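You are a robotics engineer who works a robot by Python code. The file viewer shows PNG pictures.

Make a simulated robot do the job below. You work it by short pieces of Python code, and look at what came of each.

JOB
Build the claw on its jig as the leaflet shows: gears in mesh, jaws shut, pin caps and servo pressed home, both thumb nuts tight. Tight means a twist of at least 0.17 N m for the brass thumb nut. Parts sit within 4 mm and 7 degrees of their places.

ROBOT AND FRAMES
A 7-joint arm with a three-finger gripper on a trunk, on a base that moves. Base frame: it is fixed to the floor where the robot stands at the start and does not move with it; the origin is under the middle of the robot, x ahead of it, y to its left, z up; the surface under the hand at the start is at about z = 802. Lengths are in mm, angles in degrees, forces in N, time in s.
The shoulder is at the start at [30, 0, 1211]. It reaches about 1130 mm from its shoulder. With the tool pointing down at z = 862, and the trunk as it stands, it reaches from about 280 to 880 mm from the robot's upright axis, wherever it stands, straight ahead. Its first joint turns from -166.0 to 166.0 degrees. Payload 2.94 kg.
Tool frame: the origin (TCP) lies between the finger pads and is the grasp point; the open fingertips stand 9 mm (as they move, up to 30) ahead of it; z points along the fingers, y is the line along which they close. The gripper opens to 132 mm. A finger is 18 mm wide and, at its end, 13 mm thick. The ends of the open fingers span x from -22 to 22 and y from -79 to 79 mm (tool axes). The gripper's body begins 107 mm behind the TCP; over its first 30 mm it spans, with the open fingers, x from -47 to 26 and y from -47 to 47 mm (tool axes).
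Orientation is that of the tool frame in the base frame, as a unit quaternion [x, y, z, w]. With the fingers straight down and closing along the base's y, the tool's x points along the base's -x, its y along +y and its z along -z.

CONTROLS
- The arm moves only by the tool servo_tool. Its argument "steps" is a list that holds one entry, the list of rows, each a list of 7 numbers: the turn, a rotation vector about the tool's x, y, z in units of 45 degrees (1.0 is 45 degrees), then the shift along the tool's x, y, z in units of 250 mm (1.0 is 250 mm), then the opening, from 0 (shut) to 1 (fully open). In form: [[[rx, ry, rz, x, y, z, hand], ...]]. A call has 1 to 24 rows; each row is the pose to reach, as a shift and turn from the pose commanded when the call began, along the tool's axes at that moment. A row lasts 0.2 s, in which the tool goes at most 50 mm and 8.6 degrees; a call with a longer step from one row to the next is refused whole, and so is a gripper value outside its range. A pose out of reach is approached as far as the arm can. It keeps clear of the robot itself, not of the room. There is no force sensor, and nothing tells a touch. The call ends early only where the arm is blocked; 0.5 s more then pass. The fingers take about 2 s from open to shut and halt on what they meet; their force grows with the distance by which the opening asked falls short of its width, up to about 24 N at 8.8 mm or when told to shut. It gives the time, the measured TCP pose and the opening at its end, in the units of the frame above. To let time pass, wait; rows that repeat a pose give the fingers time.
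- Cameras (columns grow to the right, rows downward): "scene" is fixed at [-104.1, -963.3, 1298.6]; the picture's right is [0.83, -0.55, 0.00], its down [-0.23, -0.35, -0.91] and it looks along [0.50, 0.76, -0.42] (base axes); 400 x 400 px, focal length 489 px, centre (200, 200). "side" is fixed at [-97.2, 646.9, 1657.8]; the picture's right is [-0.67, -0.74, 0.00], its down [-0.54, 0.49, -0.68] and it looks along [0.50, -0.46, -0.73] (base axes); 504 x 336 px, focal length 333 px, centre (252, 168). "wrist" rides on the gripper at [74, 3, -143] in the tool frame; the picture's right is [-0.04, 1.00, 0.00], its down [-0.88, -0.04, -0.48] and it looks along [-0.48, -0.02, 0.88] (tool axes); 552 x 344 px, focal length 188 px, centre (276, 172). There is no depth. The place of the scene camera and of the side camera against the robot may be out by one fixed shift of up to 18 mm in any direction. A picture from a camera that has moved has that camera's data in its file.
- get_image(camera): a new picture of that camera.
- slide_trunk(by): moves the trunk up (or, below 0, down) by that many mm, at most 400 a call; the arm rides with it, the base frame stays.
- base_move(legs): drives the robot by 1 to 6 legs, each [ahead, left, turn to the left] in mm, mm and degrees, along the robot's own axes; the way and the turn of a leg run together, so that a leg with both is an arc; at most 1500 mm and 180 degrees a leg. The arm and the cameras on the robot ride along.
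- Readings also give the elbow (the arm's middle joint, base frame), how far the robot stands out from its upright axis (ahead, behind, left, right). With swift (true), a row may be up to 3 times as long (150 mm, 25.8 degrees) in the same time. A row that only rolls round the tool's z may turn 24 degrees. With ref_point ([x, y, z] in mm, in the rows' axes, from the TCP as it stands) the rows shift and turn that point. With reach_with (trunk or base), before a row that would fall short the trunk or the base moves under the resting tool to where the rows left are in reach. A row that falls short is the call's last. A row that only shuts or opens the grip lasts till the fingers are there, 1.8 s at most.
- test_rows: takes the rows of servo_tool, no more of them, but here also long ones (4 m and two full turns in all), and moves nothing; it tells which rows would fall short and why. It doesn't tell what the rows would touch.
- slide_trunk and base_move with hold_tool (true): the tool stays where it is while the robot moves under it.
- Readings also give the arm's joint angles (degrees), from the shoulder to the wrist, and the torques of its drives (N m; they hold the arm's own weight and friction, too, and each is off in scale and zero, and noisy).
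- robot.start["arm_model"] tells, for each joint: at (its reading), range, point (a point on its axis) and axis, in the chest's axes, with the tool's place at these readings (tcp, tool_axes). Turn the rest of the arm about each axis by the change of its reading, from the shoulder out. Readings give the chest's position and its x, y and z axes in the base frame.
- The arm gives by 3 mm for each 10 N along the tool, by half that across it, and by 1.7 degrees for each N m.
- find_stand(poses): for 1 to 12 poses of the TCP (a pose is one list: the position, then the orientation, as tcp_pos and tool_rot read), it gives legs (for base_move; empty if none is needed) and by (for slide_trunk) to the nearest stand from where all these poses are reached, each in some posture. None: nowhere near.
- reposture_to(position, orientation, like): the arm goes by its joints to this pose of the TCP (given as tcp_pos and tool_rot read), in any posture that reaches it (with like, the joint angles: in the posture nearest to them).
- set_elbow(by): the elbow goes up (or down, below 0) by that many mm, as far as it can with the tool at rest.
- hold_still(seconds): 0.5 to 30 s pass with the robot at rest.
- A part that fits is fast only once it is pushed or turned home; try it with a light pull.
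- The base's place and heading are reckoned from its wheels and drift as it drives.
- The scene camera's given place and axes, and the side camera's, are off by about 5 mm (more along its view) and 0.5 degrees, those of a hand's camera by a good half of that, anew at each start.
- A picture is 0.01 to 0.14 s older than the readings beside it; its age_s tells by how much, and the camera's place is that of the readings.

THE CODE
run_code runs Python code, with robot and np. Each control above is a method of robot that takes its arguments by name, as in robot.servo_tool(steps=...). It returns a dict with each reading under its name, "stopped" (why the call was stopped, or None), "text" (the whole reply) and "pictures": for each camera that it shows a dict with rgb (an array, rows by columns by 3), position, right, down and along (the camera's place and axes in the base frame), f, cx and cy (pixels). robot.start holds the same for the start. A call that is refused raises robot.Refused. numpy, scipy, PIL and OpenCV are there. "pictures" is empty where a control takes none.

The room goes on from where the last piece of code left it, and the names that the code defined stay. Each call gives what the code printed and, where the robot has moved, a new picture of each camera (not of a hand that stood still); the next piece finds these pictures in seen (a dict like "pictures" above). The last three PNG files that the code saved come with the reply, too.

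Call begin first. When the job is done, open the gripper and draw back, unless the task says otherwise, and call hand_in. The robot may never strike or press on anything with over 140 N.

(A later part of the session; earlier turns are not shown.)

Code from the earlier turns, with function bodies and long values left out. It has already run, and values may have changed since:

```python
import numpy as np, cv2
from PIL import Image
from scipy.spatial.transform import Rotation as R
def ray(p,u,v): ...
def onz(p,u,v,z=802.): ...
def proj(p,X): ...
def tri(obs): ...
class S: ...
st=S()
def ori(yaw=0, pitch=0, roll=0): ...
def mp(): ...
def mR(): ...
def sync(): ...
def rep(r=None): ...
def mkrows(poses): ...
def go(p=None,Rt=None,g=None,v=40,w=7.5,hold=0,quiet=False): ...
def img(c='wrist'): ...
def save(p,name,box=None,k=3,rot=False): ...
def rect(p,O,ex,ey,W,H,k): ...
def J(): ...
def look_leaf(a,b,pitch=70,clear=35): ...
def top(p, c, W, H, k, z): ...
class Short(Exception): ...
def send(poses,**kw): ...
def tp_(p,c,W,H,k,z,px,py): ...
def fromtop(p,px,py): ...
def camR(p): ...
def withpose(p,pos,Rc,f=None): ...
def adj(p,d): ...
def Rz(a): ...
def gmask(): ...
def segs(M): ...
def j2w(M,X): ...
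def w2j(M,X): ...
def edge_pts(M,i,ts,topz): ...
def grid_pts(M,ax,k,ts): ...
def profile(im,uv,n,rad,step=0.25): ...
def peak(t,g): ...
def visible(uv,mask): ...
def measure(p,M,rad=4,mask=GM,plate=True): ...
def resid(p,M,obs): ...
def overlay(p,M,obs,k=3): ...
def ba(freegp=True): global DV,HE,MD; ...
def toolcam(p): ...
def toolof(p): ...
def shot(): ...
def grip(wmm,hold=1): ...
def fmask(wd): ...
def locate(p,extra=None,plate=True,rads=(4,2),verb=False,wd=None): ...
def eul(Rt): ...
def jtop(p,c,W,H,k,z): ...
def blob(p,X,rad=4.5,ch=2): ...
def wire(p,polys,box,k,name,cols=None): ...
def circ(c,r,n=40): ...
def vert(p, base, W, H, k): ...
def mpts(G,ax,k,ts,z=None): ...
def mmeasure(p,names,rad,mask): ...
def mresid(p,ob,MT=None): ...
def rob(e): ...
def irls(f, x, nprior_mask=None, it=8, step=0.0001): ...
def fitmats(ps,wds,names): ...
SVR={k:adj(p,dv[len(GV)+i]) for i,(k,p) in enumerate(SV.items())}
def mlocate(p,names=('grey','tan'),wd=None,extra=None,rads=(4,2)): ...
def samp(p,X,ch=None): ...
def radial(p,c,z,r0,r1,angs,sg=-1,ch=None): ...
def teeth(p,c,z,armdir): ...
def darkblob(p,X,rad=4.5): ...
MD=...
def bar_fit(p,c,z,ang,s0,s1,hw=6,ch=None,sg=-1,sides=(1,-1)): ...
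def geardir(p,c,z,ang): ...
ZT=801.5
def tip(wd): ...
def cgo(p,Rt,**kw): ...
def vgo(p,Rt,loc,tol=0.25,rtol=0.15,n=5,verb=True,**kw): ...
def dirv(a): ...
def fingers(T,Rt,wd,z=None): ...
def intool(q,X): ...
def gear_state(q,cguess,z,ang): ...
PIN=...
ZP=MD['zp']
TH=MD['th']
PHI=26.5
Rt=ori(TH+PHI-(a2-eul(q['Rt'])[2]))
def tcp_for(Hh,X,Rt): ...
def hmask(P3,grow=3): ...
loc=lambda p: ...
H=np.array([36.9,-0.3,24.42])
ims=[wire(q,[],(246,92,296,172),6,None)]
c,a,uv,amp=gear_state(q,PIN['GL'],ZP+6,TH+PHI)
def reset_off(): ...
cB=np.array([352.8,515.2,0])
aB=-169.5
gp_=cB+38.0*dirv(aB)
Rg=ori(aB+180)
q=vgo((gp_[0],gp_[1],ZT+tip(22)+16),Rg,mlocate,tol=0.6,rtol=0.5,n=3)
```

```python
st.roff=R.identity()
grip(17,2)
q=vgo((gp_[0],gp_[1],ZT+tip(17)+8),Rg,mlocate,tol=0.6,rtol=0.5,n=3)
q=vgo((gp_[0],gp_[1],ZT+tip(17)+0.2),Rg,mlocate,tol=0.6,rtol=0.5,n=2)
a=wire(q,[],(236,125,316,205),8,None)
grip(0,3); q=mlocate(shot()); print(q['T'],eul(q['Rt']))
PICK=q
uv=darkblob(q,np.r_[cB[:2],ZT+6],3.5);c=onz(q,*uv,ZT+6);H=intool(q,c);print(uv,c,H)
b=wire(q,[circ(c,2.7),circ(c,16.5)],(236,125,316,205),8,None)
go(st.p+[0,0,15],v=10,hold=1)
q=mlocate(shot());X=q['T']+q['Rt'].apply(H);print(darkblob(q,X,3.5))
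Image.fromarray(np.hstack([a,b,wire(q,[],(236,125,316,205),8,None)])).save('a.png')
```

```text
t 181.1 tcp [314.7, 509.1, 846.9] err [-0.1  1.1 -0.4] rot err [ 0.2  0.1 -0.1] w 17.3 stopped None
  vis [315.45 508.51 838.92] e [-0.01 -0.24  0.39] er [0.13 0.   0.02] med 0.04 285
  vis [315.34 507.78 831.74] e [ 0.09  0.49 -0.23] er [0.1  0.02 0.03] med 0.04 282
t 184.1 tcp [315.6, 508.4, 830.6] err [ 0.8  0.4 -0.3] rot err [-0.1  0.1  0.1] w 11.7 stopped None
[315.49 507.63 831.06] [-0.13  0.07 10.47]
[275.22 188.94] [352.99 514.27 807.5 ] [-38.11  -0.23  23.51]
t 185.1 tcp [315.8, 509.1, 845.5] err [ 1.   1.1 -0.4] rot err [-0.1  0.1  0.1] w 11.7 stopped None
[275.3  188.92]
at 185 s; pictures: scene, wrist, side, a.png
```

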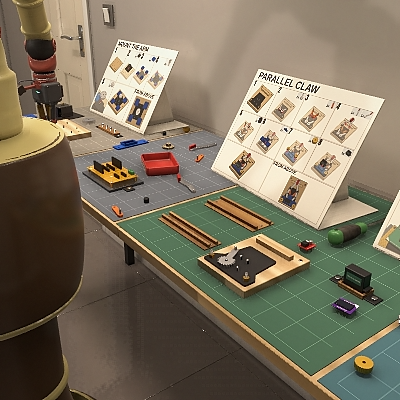

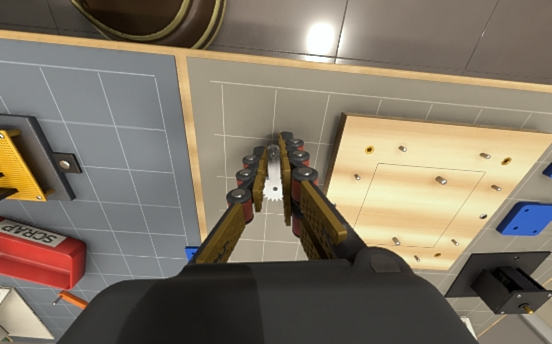

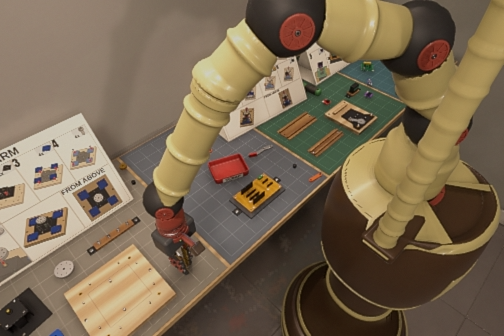

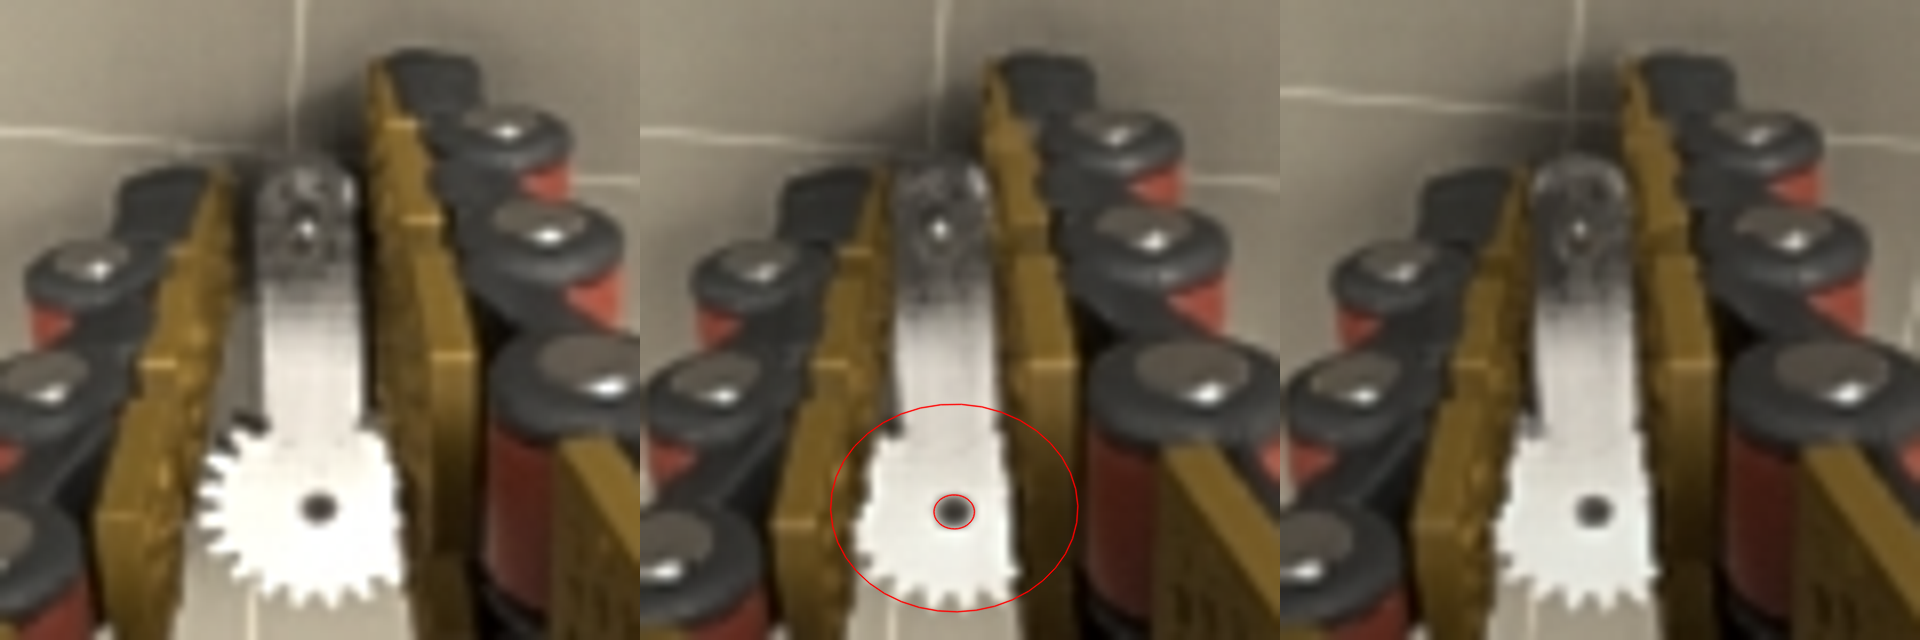

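```python
go(st.p+[0,0,90]); reset_off()
go((470,300,950),ori(-60)); go((540,0,960),ori(-130)); go((430,-330,940),ori(-195)); print(J())
Rt=ori(TH-25.9-180)
HM=hmask([np.vstack([circ(H,17),circ(H+[0,0,6],17)]),np.vstack([circ(H,7),circ(H+[42,0,0],7)])])
loc=lambda p:locate(p,HM)
q=vgo(tcp_for(H,PIN['GR']+[0,0,ZP+6+25],Rt),Rt,loc,tol=0.6,rtol=0.4,n=3); print(J())
X=q['T']+q['Rt'].apply(H);print(darkblob(q,X,3.5))
wire(q,[circ(PIN[k]+[0,0,ZP+7],2.5) for k in PIN]+fingers(q['T'],q['Rt'],12,ZP),(206,110,346,230),8,'a.png');
```

```text
t 186.8 tcp [314.9, 506.3, 935.5] err [ 0.1 -1.7 -0.4] rot err [-0.1  0.1  0.1] w 11.7 stopped None
t 190.0 tcp [470.5, 299.0, 949.7] err [ 0.5 -1.  -0.3] rot err [ 0.  -0.2  0.1] w 11.7 stopped None
t 193.1 tcp [541.1, -0.3, 960.8] err [ 1.1 -0.3  0.8] rot err [-0.2  0.1 -0.2] w 11.7 stopped None
t 196.1 tcp [430.9, -330.9, 939.5] err [ 0.9 -0.9 -0.5] rot err [-0.2  0.   0.1] w 11.7 stopped None
[39.6, 17.8, 32.7, 98.7, -0.3, 30.5, 155.7]
  vis [ 387.4  -384.09  876.39] e [-0.23  0.55 -0.74] er [ 0.16 -0.23 -0.3 ] med 0.06 501
  vis [ 387.01 -383.44  875.63] e [ 0.16 -0.1   0.02] er [-0.31 -0.02  0.19] med 0.06 497
[47.3, 24.4, 35.2, 95.2, 0.7, 25.2, 155.1]
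[275.23 188.96]
at 199 s; pictures: scene, wrist, side, a.png
```

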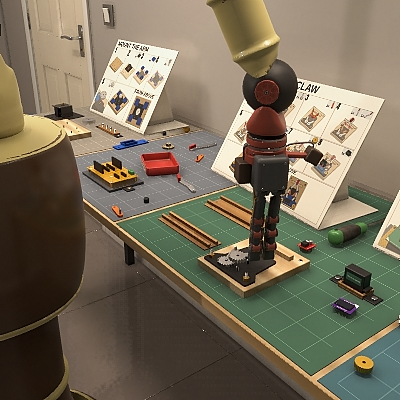

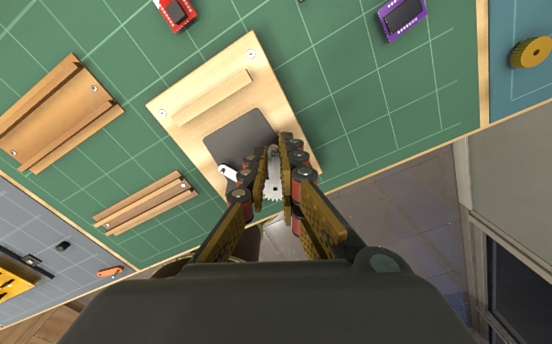

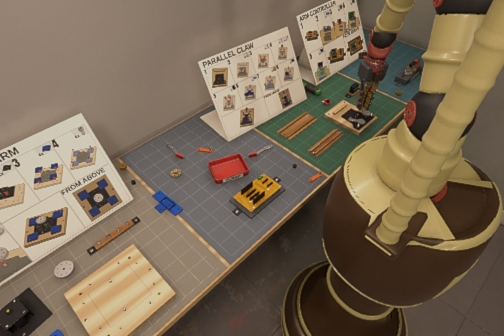

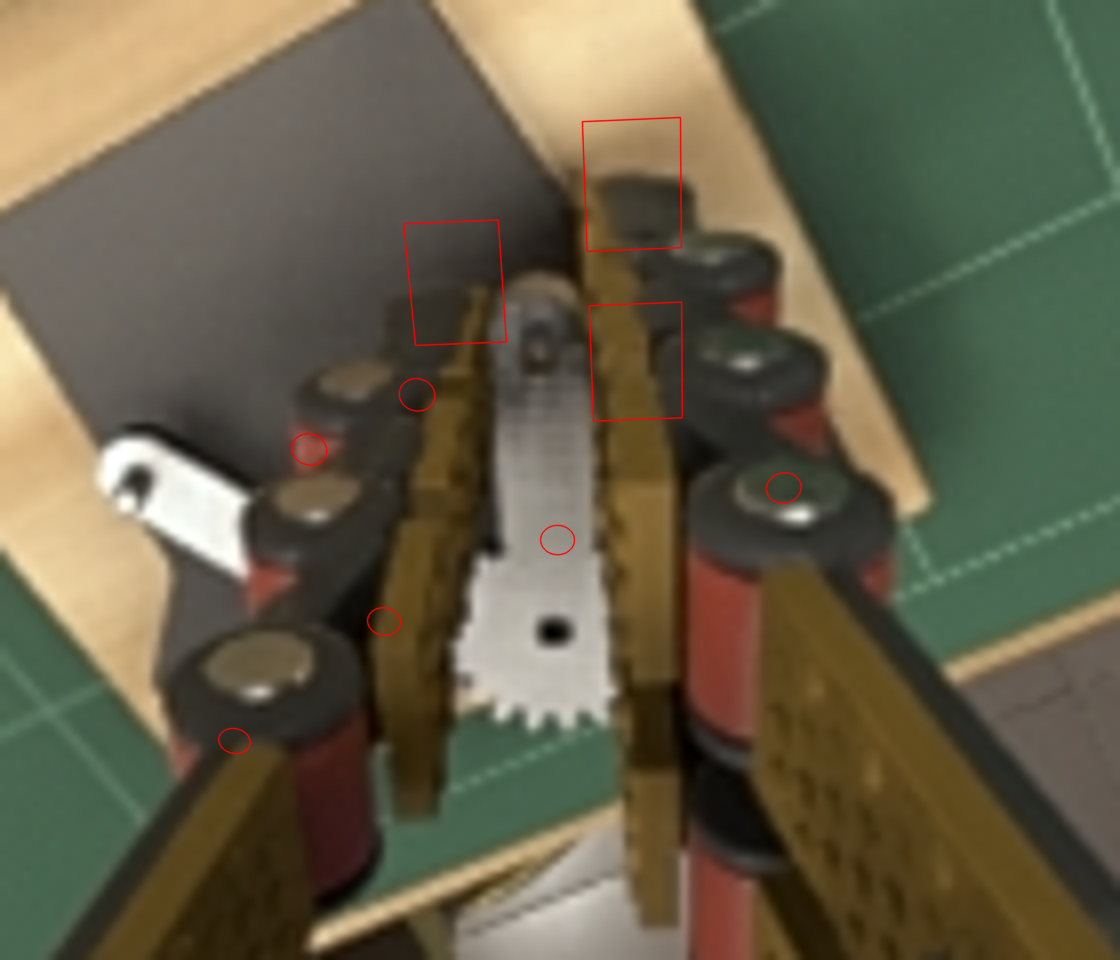

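```python
def insert(H,pin,ztop,Rt,hs,loc,box,k=6,stall=1.3):
    ims=[];ok=True
    for h in hs:
        cgo(tcp_for(H,pin+[0,0,ztop+h],Rt),Rt,v=2); q=loc(shot())
        X=q['T']+q['Rt'].apply(H); e=(X-pin-[0,0,ztop])
        print(h,'hole-pin',e@Rz(TH),'eul',eul(q['Rt']),st.last['joint torques'][1:4],st.last['gripper_width'],'med %.2f'%q['med'])
        ims.append(wire(q,[],box,k,None))
        if e[2]-h>stall: print('stall');ok=False;break
    Image.fromarray(np.hstack(ims)).save('a.png'); return q,ok
q=vgo(tcp_for(H,PIN['GR']+[0,0,ZP+6+11.5],Rt),Rt,loc,tol=0.35,rtol=0.4,n=6)
q,ok=insert(H,PIN['GR'],ZP+6,Rt,(8.5,6.5,4.5,2.5,0.3),loc,(251,135,301,215))
```

```text
vis [ 387.28 -382.61  861.99] e [-0.11 -0.92  0.15] er [-0.32  0.02  0.19] med 0.07 484
  vis [ 386.84 -383.74  862.15] e [ 0.33  0.2  -0.01] er [0.35 0.09 0.15] med 0.06 485
8.5 hole-pin [ 0.12 -0.2   8.01] eul [  0.27   0.22 156.98] [-27.25, -19.27, -6.22] 11.7 med 0.06
6.5 hole-pin [ 0.24 -0.46  6.22] eul [  0.25   0.22 156.98] [-27.56, -19.6, -6.49] 11.7 med 0.06
4.5 hole-pin [ 0.26 -0.48  3.7 ] eul [  0.22   0.16 156.94] [-26.67, -19.97, -6.46] 11.7 med 0.06
2.5 hole-pin [ 0.25 -0.5   1.52] eul [  0.18   0.11 156.9 ] [-28.01, -20.12, -6.45] 11.7 med 0.06
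0.3 hole-pin [ 0.26 -0.49  0.23] eul [  0.18   0.11 156.9 ] [-26.49, -19.92, -6.84] 11.7 med 0.06
at 204 s; pictures: scene, wrist, side, a.png
```

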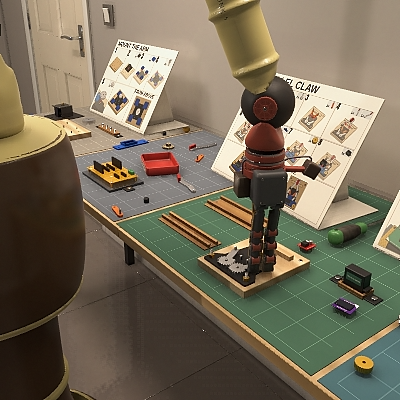

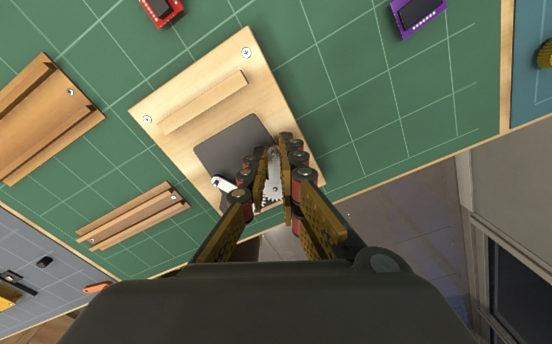

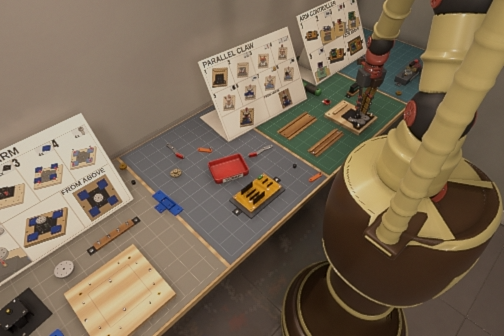

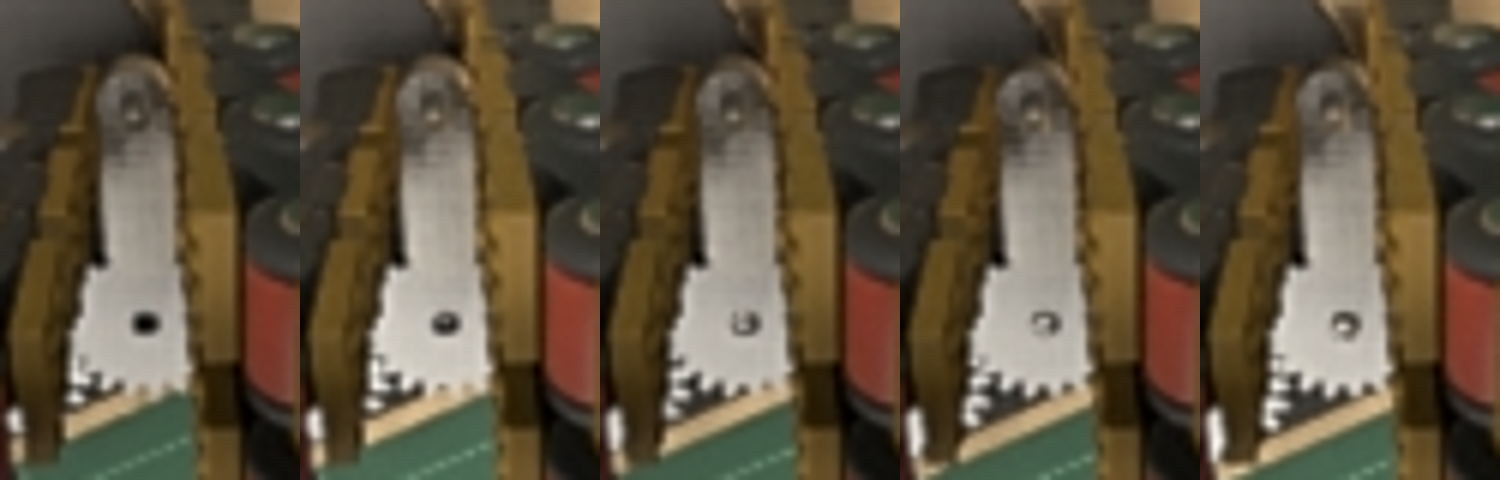

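```python
grip(17,3)
go(st.p+[0,0,20],v=5); reset_off()
go(st.p+[0,0,30]); go(j2w(MD,[50,0,900]),ori(-100)); go(j2w(MD,[85,0,885]),ori(TH),hold=1)
q=locate(shot(),verb=True)
for k,sg in(('GL',1),('GR',-1)):
    ph,amp=teeth(q,PIN[k],ZP+6,TH+sg*PHI);print(k,sg*PHI+ph-4.4,geardir(q,PIN[k],ZP+6,TH+sg*PHI)[0]-TH)
Image.fromarray(jtop(q,(25,0),130,100,8,ZP+6)).save('a.png'); print(J())
```

```text
t 205.7 tcp [387.2, -382.0, 849.8] err [ 0.4  1.9 -0.6] rot err [ 0.   0.1 -0.2] w 17.1 stopped None
t 206.9 tcp [386.3, -384.4, 870.9] err [-0.5 -0.5  0.5] rot err [ 0.   0.1 -0.2] w 17.1 stopped None
t 207.7 tcp [386.6, -385.4, 899.2] err [-0.2 -1.5 -1.2] rot err [ 0.   0.1 -0.2] w 17.1 stopped None
t 210.9 tcp [401.0, -350.9, 899.8] err [ 0.5 -0.  -0.2] rot err [-0.1  0.1  0.2] w 17.1 stopped None
t 214.2 tcp [435.0, -348.6, 884.2] err [-0.5  0.4 -0.8] rot err [-0.1 -0.   0.2] w 17.1 stopped None
loc n 594 med 0.06 d [ 0.67  0.26 -0.66 -0.04  0.05 -0.08]
GL 26.459786972082995 25.937230329430783
GR -25.797458952193836 -27.16056141660117
[40.8, 24.0, 35.1, 93.7, -0.2, 26.8, -43.9]
at 214 s; pictures: scene, wrist, side, a.png
```

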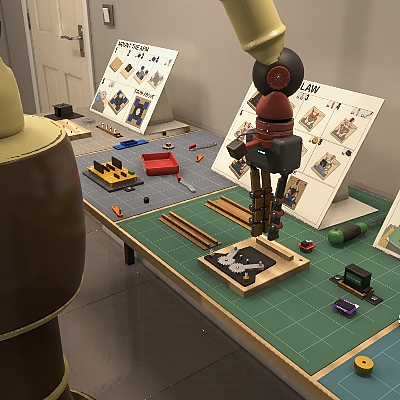

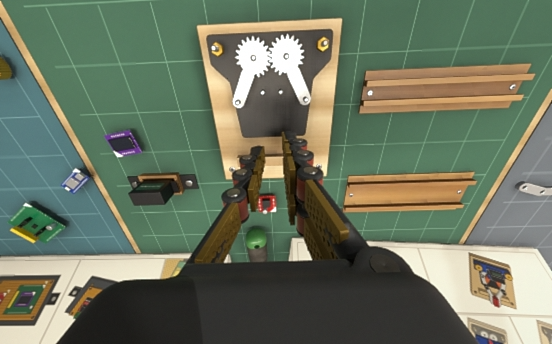

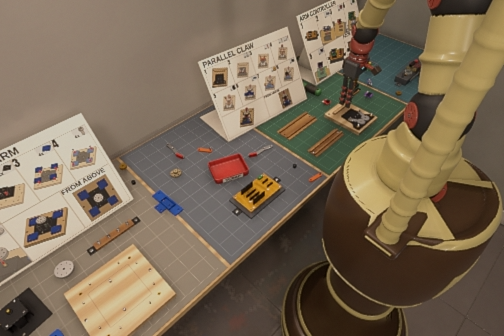

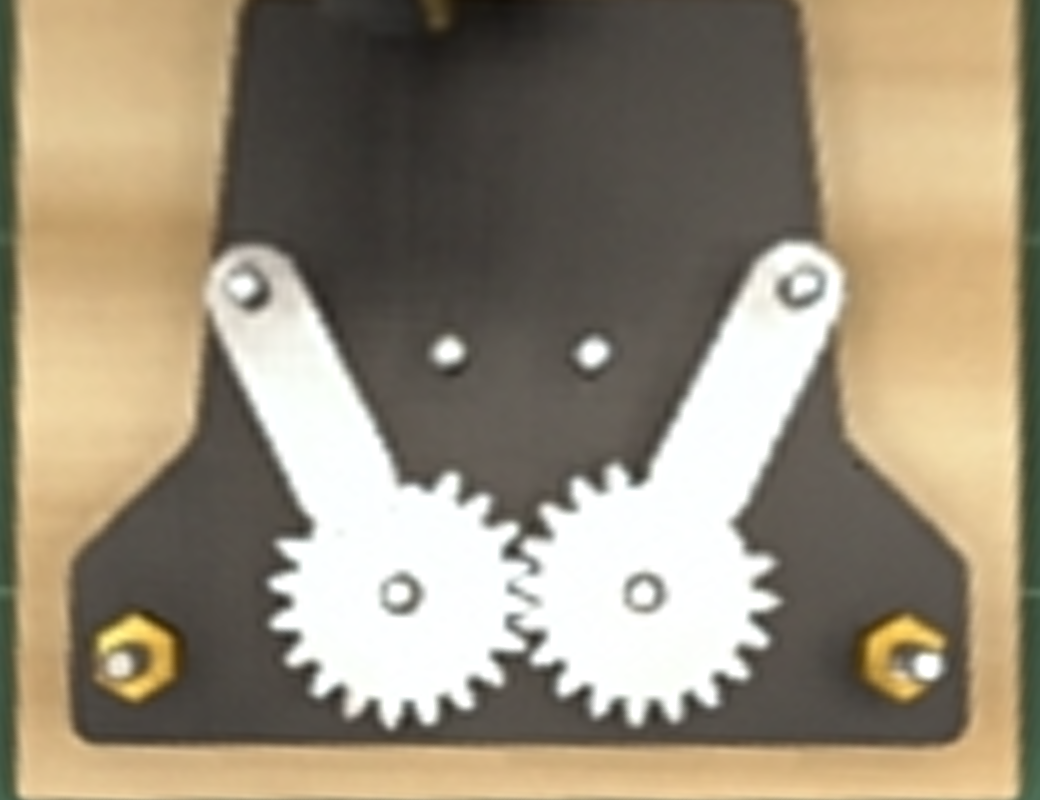

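```python
GEARPIC=q
grip(22)
go((450,-250,950)); go((520,60,960),ori(-60)); go((620,170,930),ori(-141)); print(J())
go((630,180,880),hold=1); q1=mlocate(shot(),['grey']); print(q1['med'],q1['n'])
go((610,215,880),hold=1); q2=mlocate(shot(),['grey']); print(q2['med'],q2['n'])
org=lambda im:im[...,0]-im[...,2]
def dblob(p,X,rad=4.,ch=0):
    q=dict(p);q['rgb']=255-p['rgb'];return blob(q,X,rad,ch)
for q in(q1,q2,SVR['link2']):
    c=onz(q,*dblob(q,(665.5,208,807.5)),807.5);a=-141.
    for it in range(2):
        ss,T=bar_fit(q,c,807.5,a,8,34,ch=0);mid=(T[0]+T[1])/2;a+=np.degrees((mid*ss).sum()/(ss*ss).sum())
    print(c,a,np.mean(T[0]-T[1]))
print(tri([(q,*dblob(q,(665.5,208,807.5))) for q in(q1,q2,SVR['link2'])]))
Image.fromarray(np.hstack([top(q,(670,220),160,240,4,807.5) for q in(q1,q2)])).save('a.png')
```

```text
t 215.2 tcp [435.3, -348.9, 884.3] err [-0.2  0.1 -0.7] rot err [-0.   0.1  0.2] w 22.3 stopped None
t 216.4 tcp [449.9, -249.4, 949.6] err [-0.1  0.6 -0.4] rot err [-0.1  0.1  0.2] w 22.3 stopped None
t 219.4 tcp [521.3, 60.8, 959.2] err [ 1.3  0.8 -0.8] rot err [-0.3  0.  -0. ] w 22.3 stopped None
t 222.1 tcp [619.2, 170.4, 930.6] err [-0.8  0.4  0.6] rot err [ 0.2  0.2 -0.2] w 22.3 stopped None
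[-15.9, 28.6, 29.5, 83.5, 0.3, 38.2, 156.8]
t 223.1 tcp [629.2, 180.8, 881.2] err [-0.8  0.8  1.2] rot err [ 0.2  0.2 -0.1] w 22.3 stopped None
0.017134700645376755 426
t 224.3 tcp [610.9, 214.5, 880.8] err [ 0.9 -0.5  0.8] rot err [-0.   0.1 -0.1] w 22.3 stopped None
0.014826872186350036 437
[665.15 207.91 807.5 ] -141.2657216746613 12.18863517469303
[665.09 207.99 807.5 ] -141.11375015786126 12.422872696416205
[665.13 207.88 807.5 ] -141.16888313495906 12.438934945656111
(array([665.12, 207.91, 807.4 ]), [array([-0.,  0.]), array([0.1, 0. ]), array([ 0., -0.])])
at 224 s; pictures: scene, wrist, side, a.png
```

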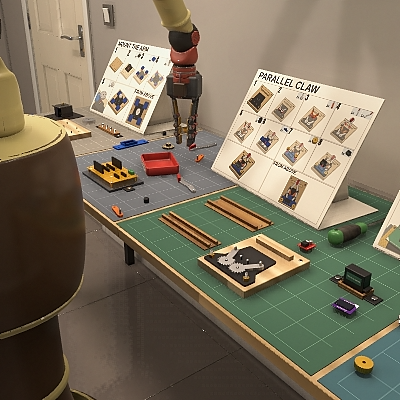

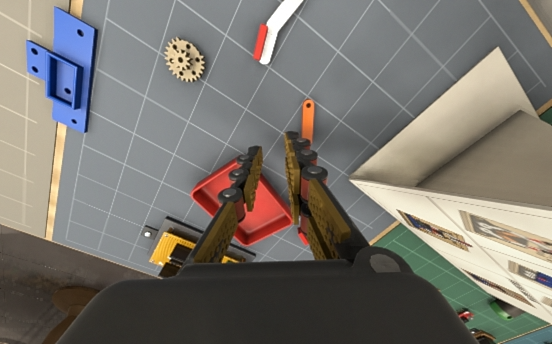

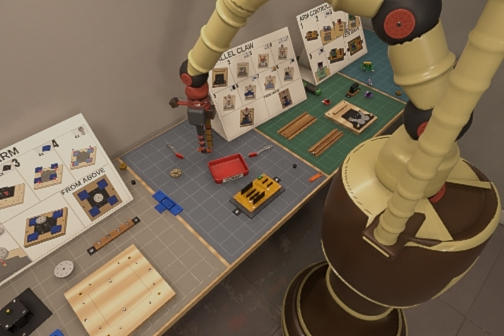

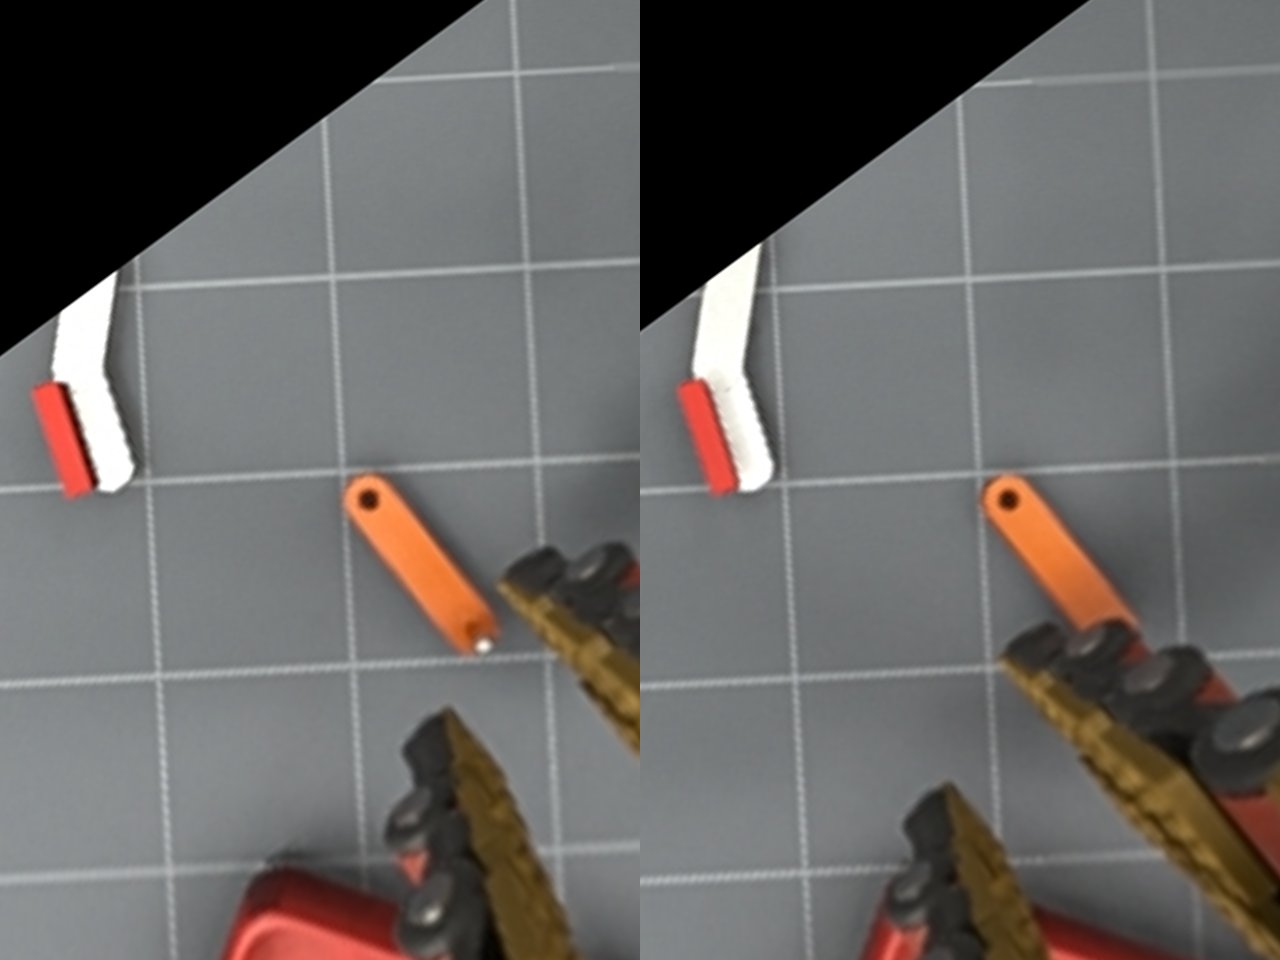

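```python
def pick(gp,Rg,w0,w1,loc,dz=0.3,zt=ZT,g=0,hi=18):
    grip(w0)
    q=vgo((gp[0],gp[1],zt+tip(w0)+hi),Rg,loc,tol=0.6,rtol=0.6,n=3); st.roff=R.identity()
    if w1!=w0: grip(w1,2)
    q=vgo((gp[0],gp[1],zt+tip(w1)+8+dz),Rg,loc,tol=0.6,rtol=0.6,n=3)
    q0=vgo((gp[0],gp[1],zt+tip(w1)+dz),Rg,loc,tol=0.6,rtol=0.6,n=2)
    grip(g,3); q=loc(shot()); print(q['T'],eul(q['Rt']))
    return q0,q
cL=np.array([665.12,207.91,0]);aL=-141.2
gp_=cL+36*dirv(aL);Rg=ori(aL)
gl=lambda p:mlocate(p,['grey'])
go((gp_[0],gp_[1],870),Rg)
q0,q=pick(gp_,Rg,22,17,gl,hi=22)
uv=dblob(q,np.r_[cL[:2],ZT+6]);c=onz(q,*uv,ZT+6);H=intool(q,c);print(uv,c,H)
box=(236,90,316,190)
a=wire(q0,[],box,7,None);b=wire(q,[circ(c,2.7)],box,7,None)
go(st.p+[0,0,15],v=10,hold=1)
q=gl(shot());X=q['T']+q['Rt'].apply(H);print(dblob(q,X))
Image.fromarray(np.hstack([a,b,wire(q,[],box,7,None)])).save('a.png')
```

```text
t 225.2 tcp [637.1, 186.3, 871.7] err [0.  0.9 1.7] rot err [-0.   0.1  0.2] w 22.3 stopped None
t 225.7 tcp [637.4, 185.6, 871.3] err [0.3 0.2 1.3] rot err [-0.   0.1  0.1] w 22.3 stopped None
  vis [636.96 186.13 854.23] e [ 0.11 -0.78 -0.34] er [ 0.08 -0.03 -0.14] med 0.02 400
  vis [637.6  184.78 853.83] e [-0.53  0.58  0.07] er [ 0.07 -0.06 -0.13] med 0.02 407
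t 228.4 tcp [638.3, 184.4, 852.5] err [ 1.1 -0.2 -1.1] rot err [0.1 0.2 0. ] w 17.3 stopped None
  vis [637.32 185.64 839.44] e [-0.26 -0.29  0.17] er [ 0.02 -0.08  0.09] med 0.02 384
  vis [637.01 184.78 831.25] e [0.05 0.57 0.36] er [ 0.02 -0.06  0.07] med 0.02 381
t 232.1 tcp [637.5, 184.4, 831.9] err [ 0.3 -0.2  0.6] rot err [ 0.1  0.1 -0.1] w 12.1 stopped None
[637.28 184.78 831.34] [  -0.01   -0.14 -141.27]
[271.11 118.02] [665.39 207.89 807.5 ] [36.45 -0.44 23.75]
t 232.9 tcp [636.7, 185.0, 845.3] err [-0.5  0.4 -1. ] rot err [ 0.1  0.1 -0.1] w 12.1 stopped None
[271.12 118.33]
at 233 s; pictures: scene, wrist, side, a.png
```

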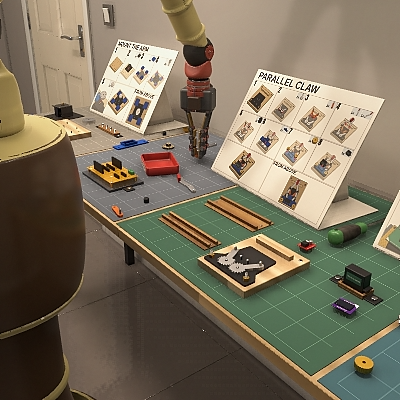

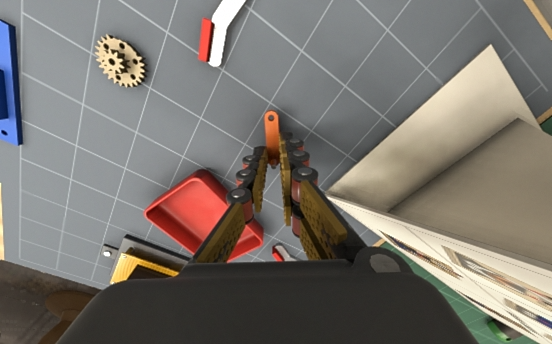

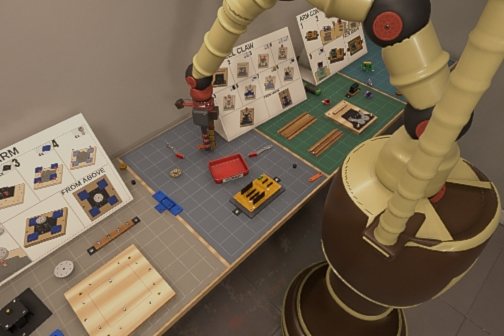

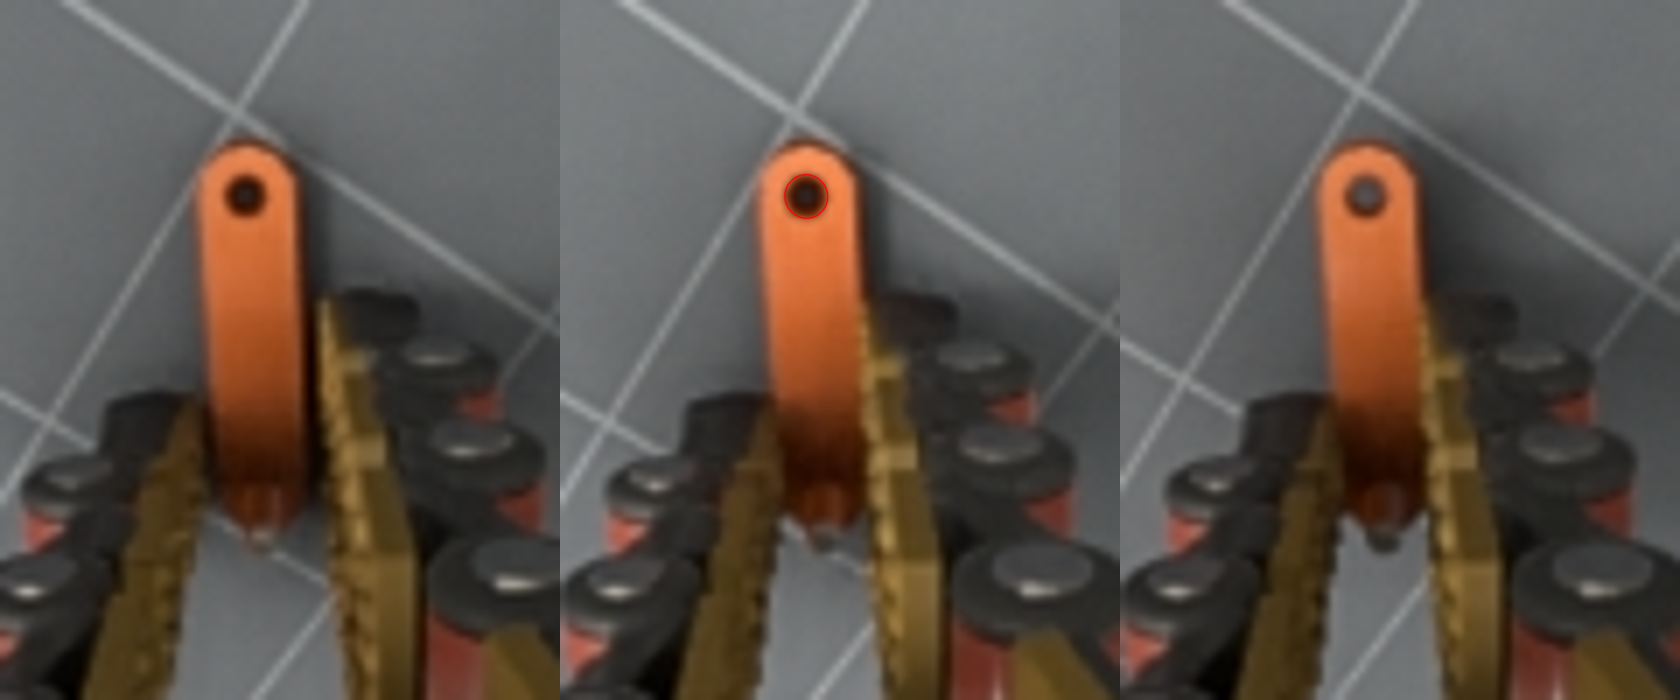

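```python
go(st.p+[0,0,90]); reset_off()
go((540,120,950),ori(-110)); go((520,-80,950),ori(-60)); go((440,-350,920),ori(-23.5)); print(J())
H=np.array([36.4,-0.4,23.75])
Rt=ori(TH-26.6+0.3)
HM=hmask([np.vstack([circ(H,7),circ(H+[-42,0,0],7)])])
loc=lambda p:locate(p,HM)
q=vgo(tcp_for(H,PIN['LR']+[0,0,ZP+6+25],Rt),Rt,loc,tol=0.6,rtol=0.4,n=3)
print(dblob(q,q['T']+q['Rt'].apply(H)))
wire(q,[circ(PIN[k]+[0,0,ZP+7],2.5) for k in PIN]+fingers(q['T'],q['Rt'],17,ZP+6),(206,70,346,190),8,'b.png');
```

```text
t 233.9 tcp [637.4, 184.6, 936.8] err [0.2 0.  0.5] rot err [ 0.1  0.1 -0.1] w 12.1 stopped None
t 235.3 tcp [540.3, 120.2, 948.1] err [ 0.3  0.2 -1.9] rot err [-0.2  0.4 -0. ] w 12.1 stopped None
t 237.3 tcp [519.9, -79.9, 950.0] err [-0.1  0.1  0. ] rot err [-0.2  0.3 -0.1] w 12.1 stopped None
t 240.1 tcp [440.9, -350.4, 919.9] err [ 0.9 -0.4 -0.1] rot err [-0.2 -0.1 -0. ] w 12.1 stopped None
[40.6, 20.9, 35.4, 93.2, -0.2, 30.1, -16.9]
  vis [ 415.33 -374.59  875.97] e [ 0.04 -0.28 -0.08] er [ 0.03 -0.21 -0.25] med 0.04 500
[271.51 117.89]
at 241 s; pictures: scene, wrist, side, b.png
```

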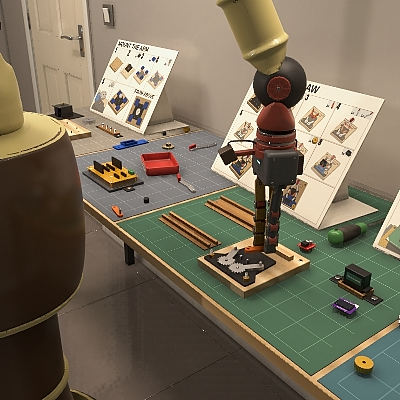

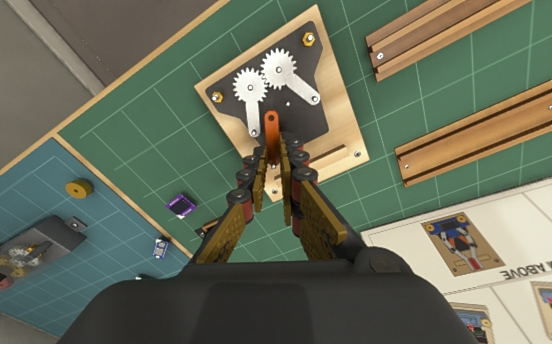

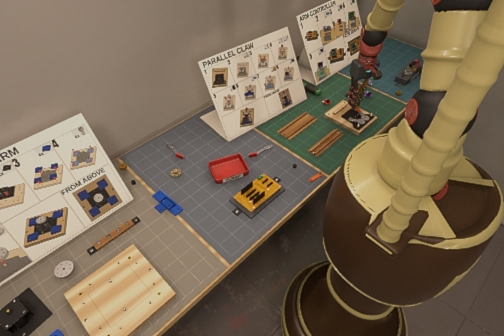

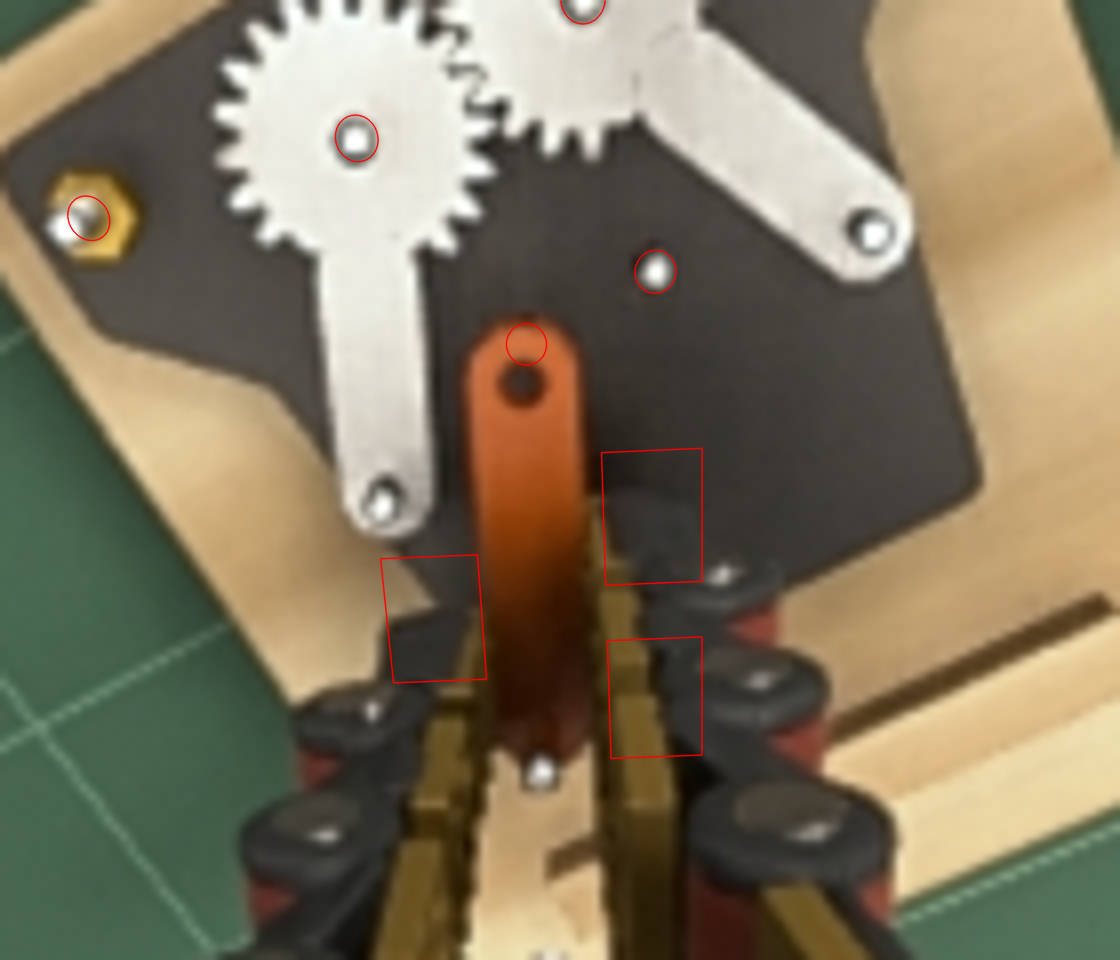

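```python
H=np.array([36.45,-0.2,23.75])
q=vgo(tcp_for(H,PIN['LR']+[0,0,ZP+6+11.5],Rt),Rt,loc,tol=0.35,rtol=0.4,n=6)
q,ok=insert(H,PIN['LR'],ZP+6,Rt,(8.5,6,3,0.),loc,(246,92,296,172))
if ok:
    grip(17,3); go(st.p+[0,0,24],v=5); reset_off()
    go(j2w(MD,[100,0,890]),ori(TH),hold=1)
    q=locate(shot(),verb=True)
    Image.fromarray(jtop(q,(30,0),130,110,8,ZP+6)).save('b.png')
```

```text
vis [ 415.54 -376.    862.66] e [-0.2   0.92 -0.27] er [ 0.   -0.16 -0.23] med 0.05 478
  vis [ 415.21 -374.73  862.82] e [ 0.13 -0.35 -0.43] er [0.24 0.21 0.27] med 0.04 476
  vis [ 415.45 -374.39  861.93] e [-0.11 -0.68  0.45] er [-0.12 -0.31  0.27] med 0.05 480
  vis [ 415.41 -374.5   862.3 ] e [-0.07 -0.58  0.09] er [ 0.13  0.07 -0.23] med 0.05 478
  vis [ 415.62 -374.94  862.38] e [-0.29 -0.14  0.01] er [ 0.11  0.06 -0.23] med 0.05 476
8.5 hole-pin [-0.47  0.14  8.29] eul [ -0.09  -0.11 -22.99] [-27.51, -20.07, -6.16] 12.1 med 0.04
6 hole-pin [-0.15 -0.21  5.97] eul [ -0.06  -0.11 -23.02] [-27.99, -19.69, -6.55] 12.1 med 0.05
3 hole-pin [-0.1  -0.23  2.91] eul [ -0.04  -0.05 -23.06] [-28.06, -19.8, -6.31] 12.1 med 0.05
0.0 hole-pin [ 0.03 -0.24  0.19] eul [ -0.04  -0.06 -23.08] [-27.12, -20.87, -7.18] 12.1 med 0.06
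t 250.3 tcp [415.4, -375.0, 850.8] err [0.3 0.3 0.1] rot err [-0.2  0.3  0.2] w 17.2 stopped None
t 251.7 tcp [415.4, -374.6, 874.1] err [ 0.3  0.7 -0.6] rot err [-0.   0.3  0.2] w 17.2 stopped None
t 252.9 tcp [449.8, -347.4, 890.5] err [-0.6  0.8  0.5] rot err [-0.1  0.3 -0.1] w 17.2 stopped None
loc n 586 med 0.06 d [-0.5  -0.42 -1.33  0.09  0.04 -0.01]
at 253 s; pictures: scene, wrist, side, a.png, b.png
```

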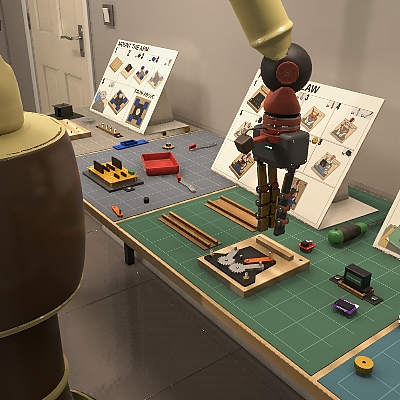

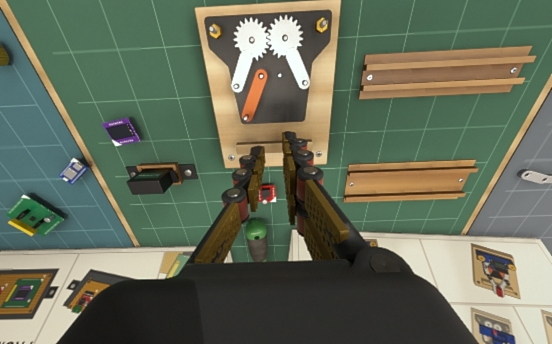

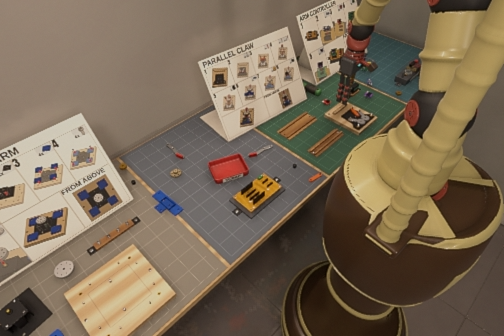

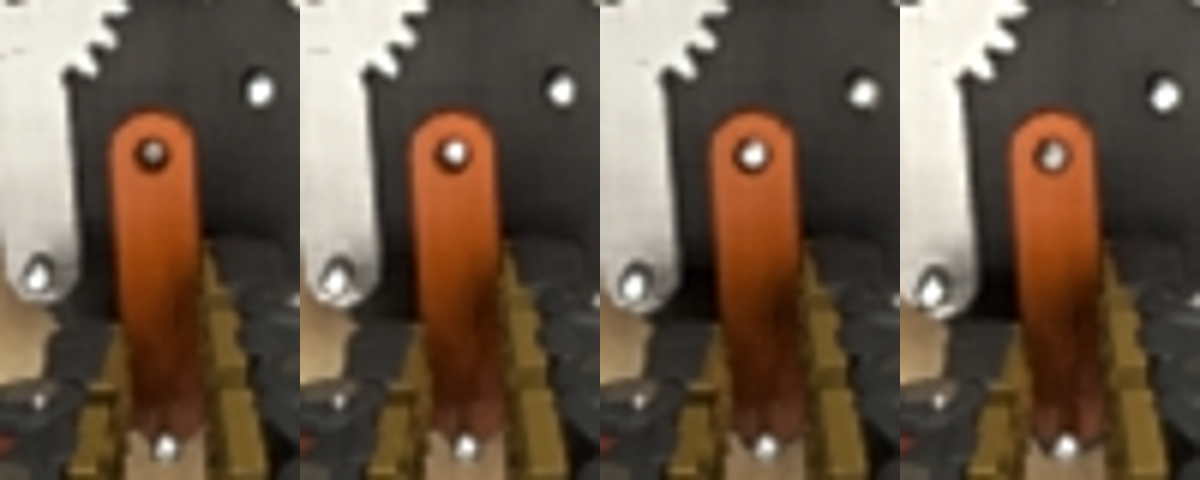

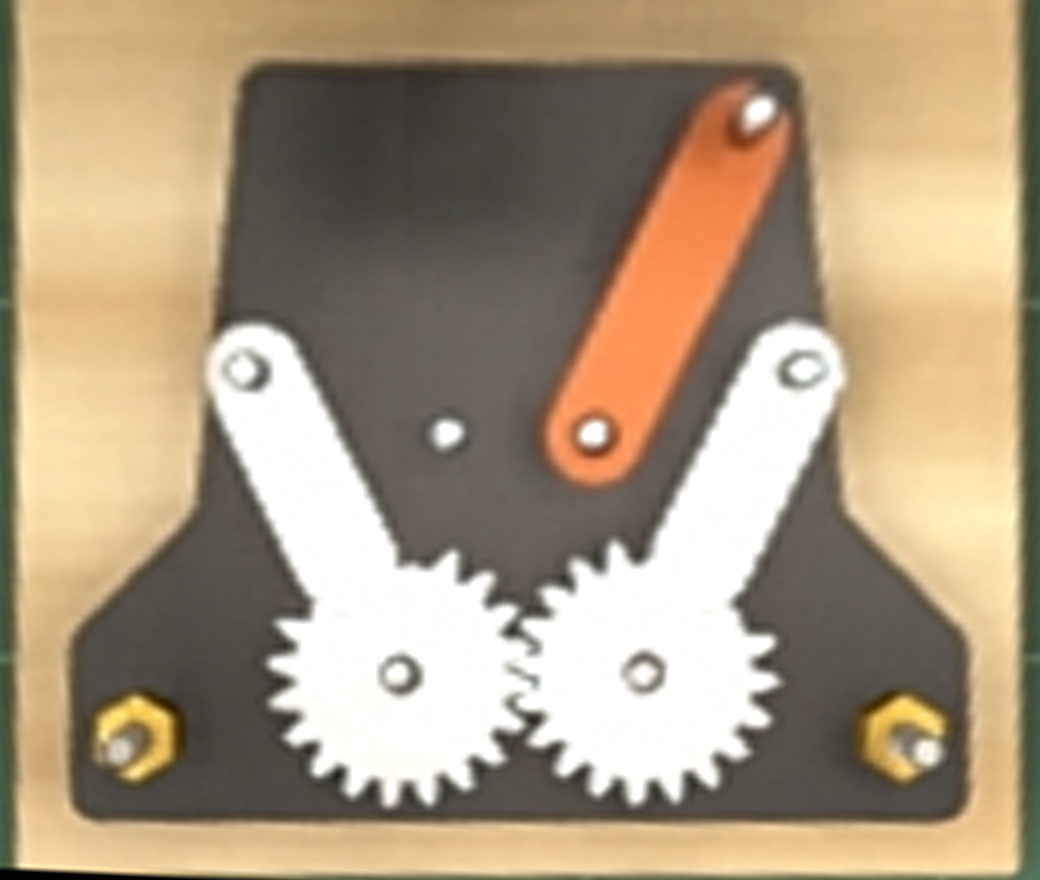

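```python
q=SVR['link_cap']
c=onz(q,*dblob(q,(294.4,17.8,807.5)),807.5);a=-96.7
for it in range(2):
    ss,T=bar_fit(q,c,807.5,a,8,34,ch=0);mid=(T[0]+T[1])/2;a+=np.degrees((mid*ss).sum()/(ss*ss).sum())
print(c,a,np.mean(T[0]-T[1])); cL=c*[1,1,0];aL=a
gp_=cL+36*dirv(aL);Rg=ori(aL+180)
print(robot.test_rows(steps=[mkrows([((430,-200,950),ori(30),st.g),((400,-20,950),Rg,st.g),((gp_[0],gp_[1],900),Rg,st.g),((gp_[0],gp_[1],831),Rg,st.g)])])['text'])
print(robot.find_stand(poses=[[gp_[0],gp_[1],831,*Rg.as_quat()],[gp_[0],gp_[1],900,*Rg.as_quat()]])['text'])
print(st.last['text'])
save(img('side'),'a.png',box=(250,100,504,336),k=4)
```

```text
[294.76  18.49 807.5 ] -96.4542798884101 12.109369272919027
every row is in reach
legs: []
by: 0.0
time: 252.9
tcp_pos: [449.8, -347.4, 890.5]
tool_rot: [-0.026, 1.0, -0.001, -0.003]
gripper_width: 17.2
joint angles: [39.6, 24.5, 36.2, 90.7, -0.4, 28.7, -42.2]
joint torques: [0.44, -26.32, -20.74, -7.12, -0.18, 0.05, -0.12]
elbow: [267.7, -195.2, 1504.7]
joints allow a turn about the tool's z of: [210.0, -130.0]
trunk travel left (down, up): [-291.0, 249.0]
robot x, y, heading: [-1.8, 1.1, 0.2]
stands out: [518.0, 270.0, 271.0, 413.0]
chest position: [3.9, -2.8, 1226.6]
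chest axes: [[1.0, 0.0, -0.004], [0.0, 1.0, 0.0019], [0.004, -0.0019, 1.0]]
at 253 s; pictures: scene, wrist, side, a.png
```

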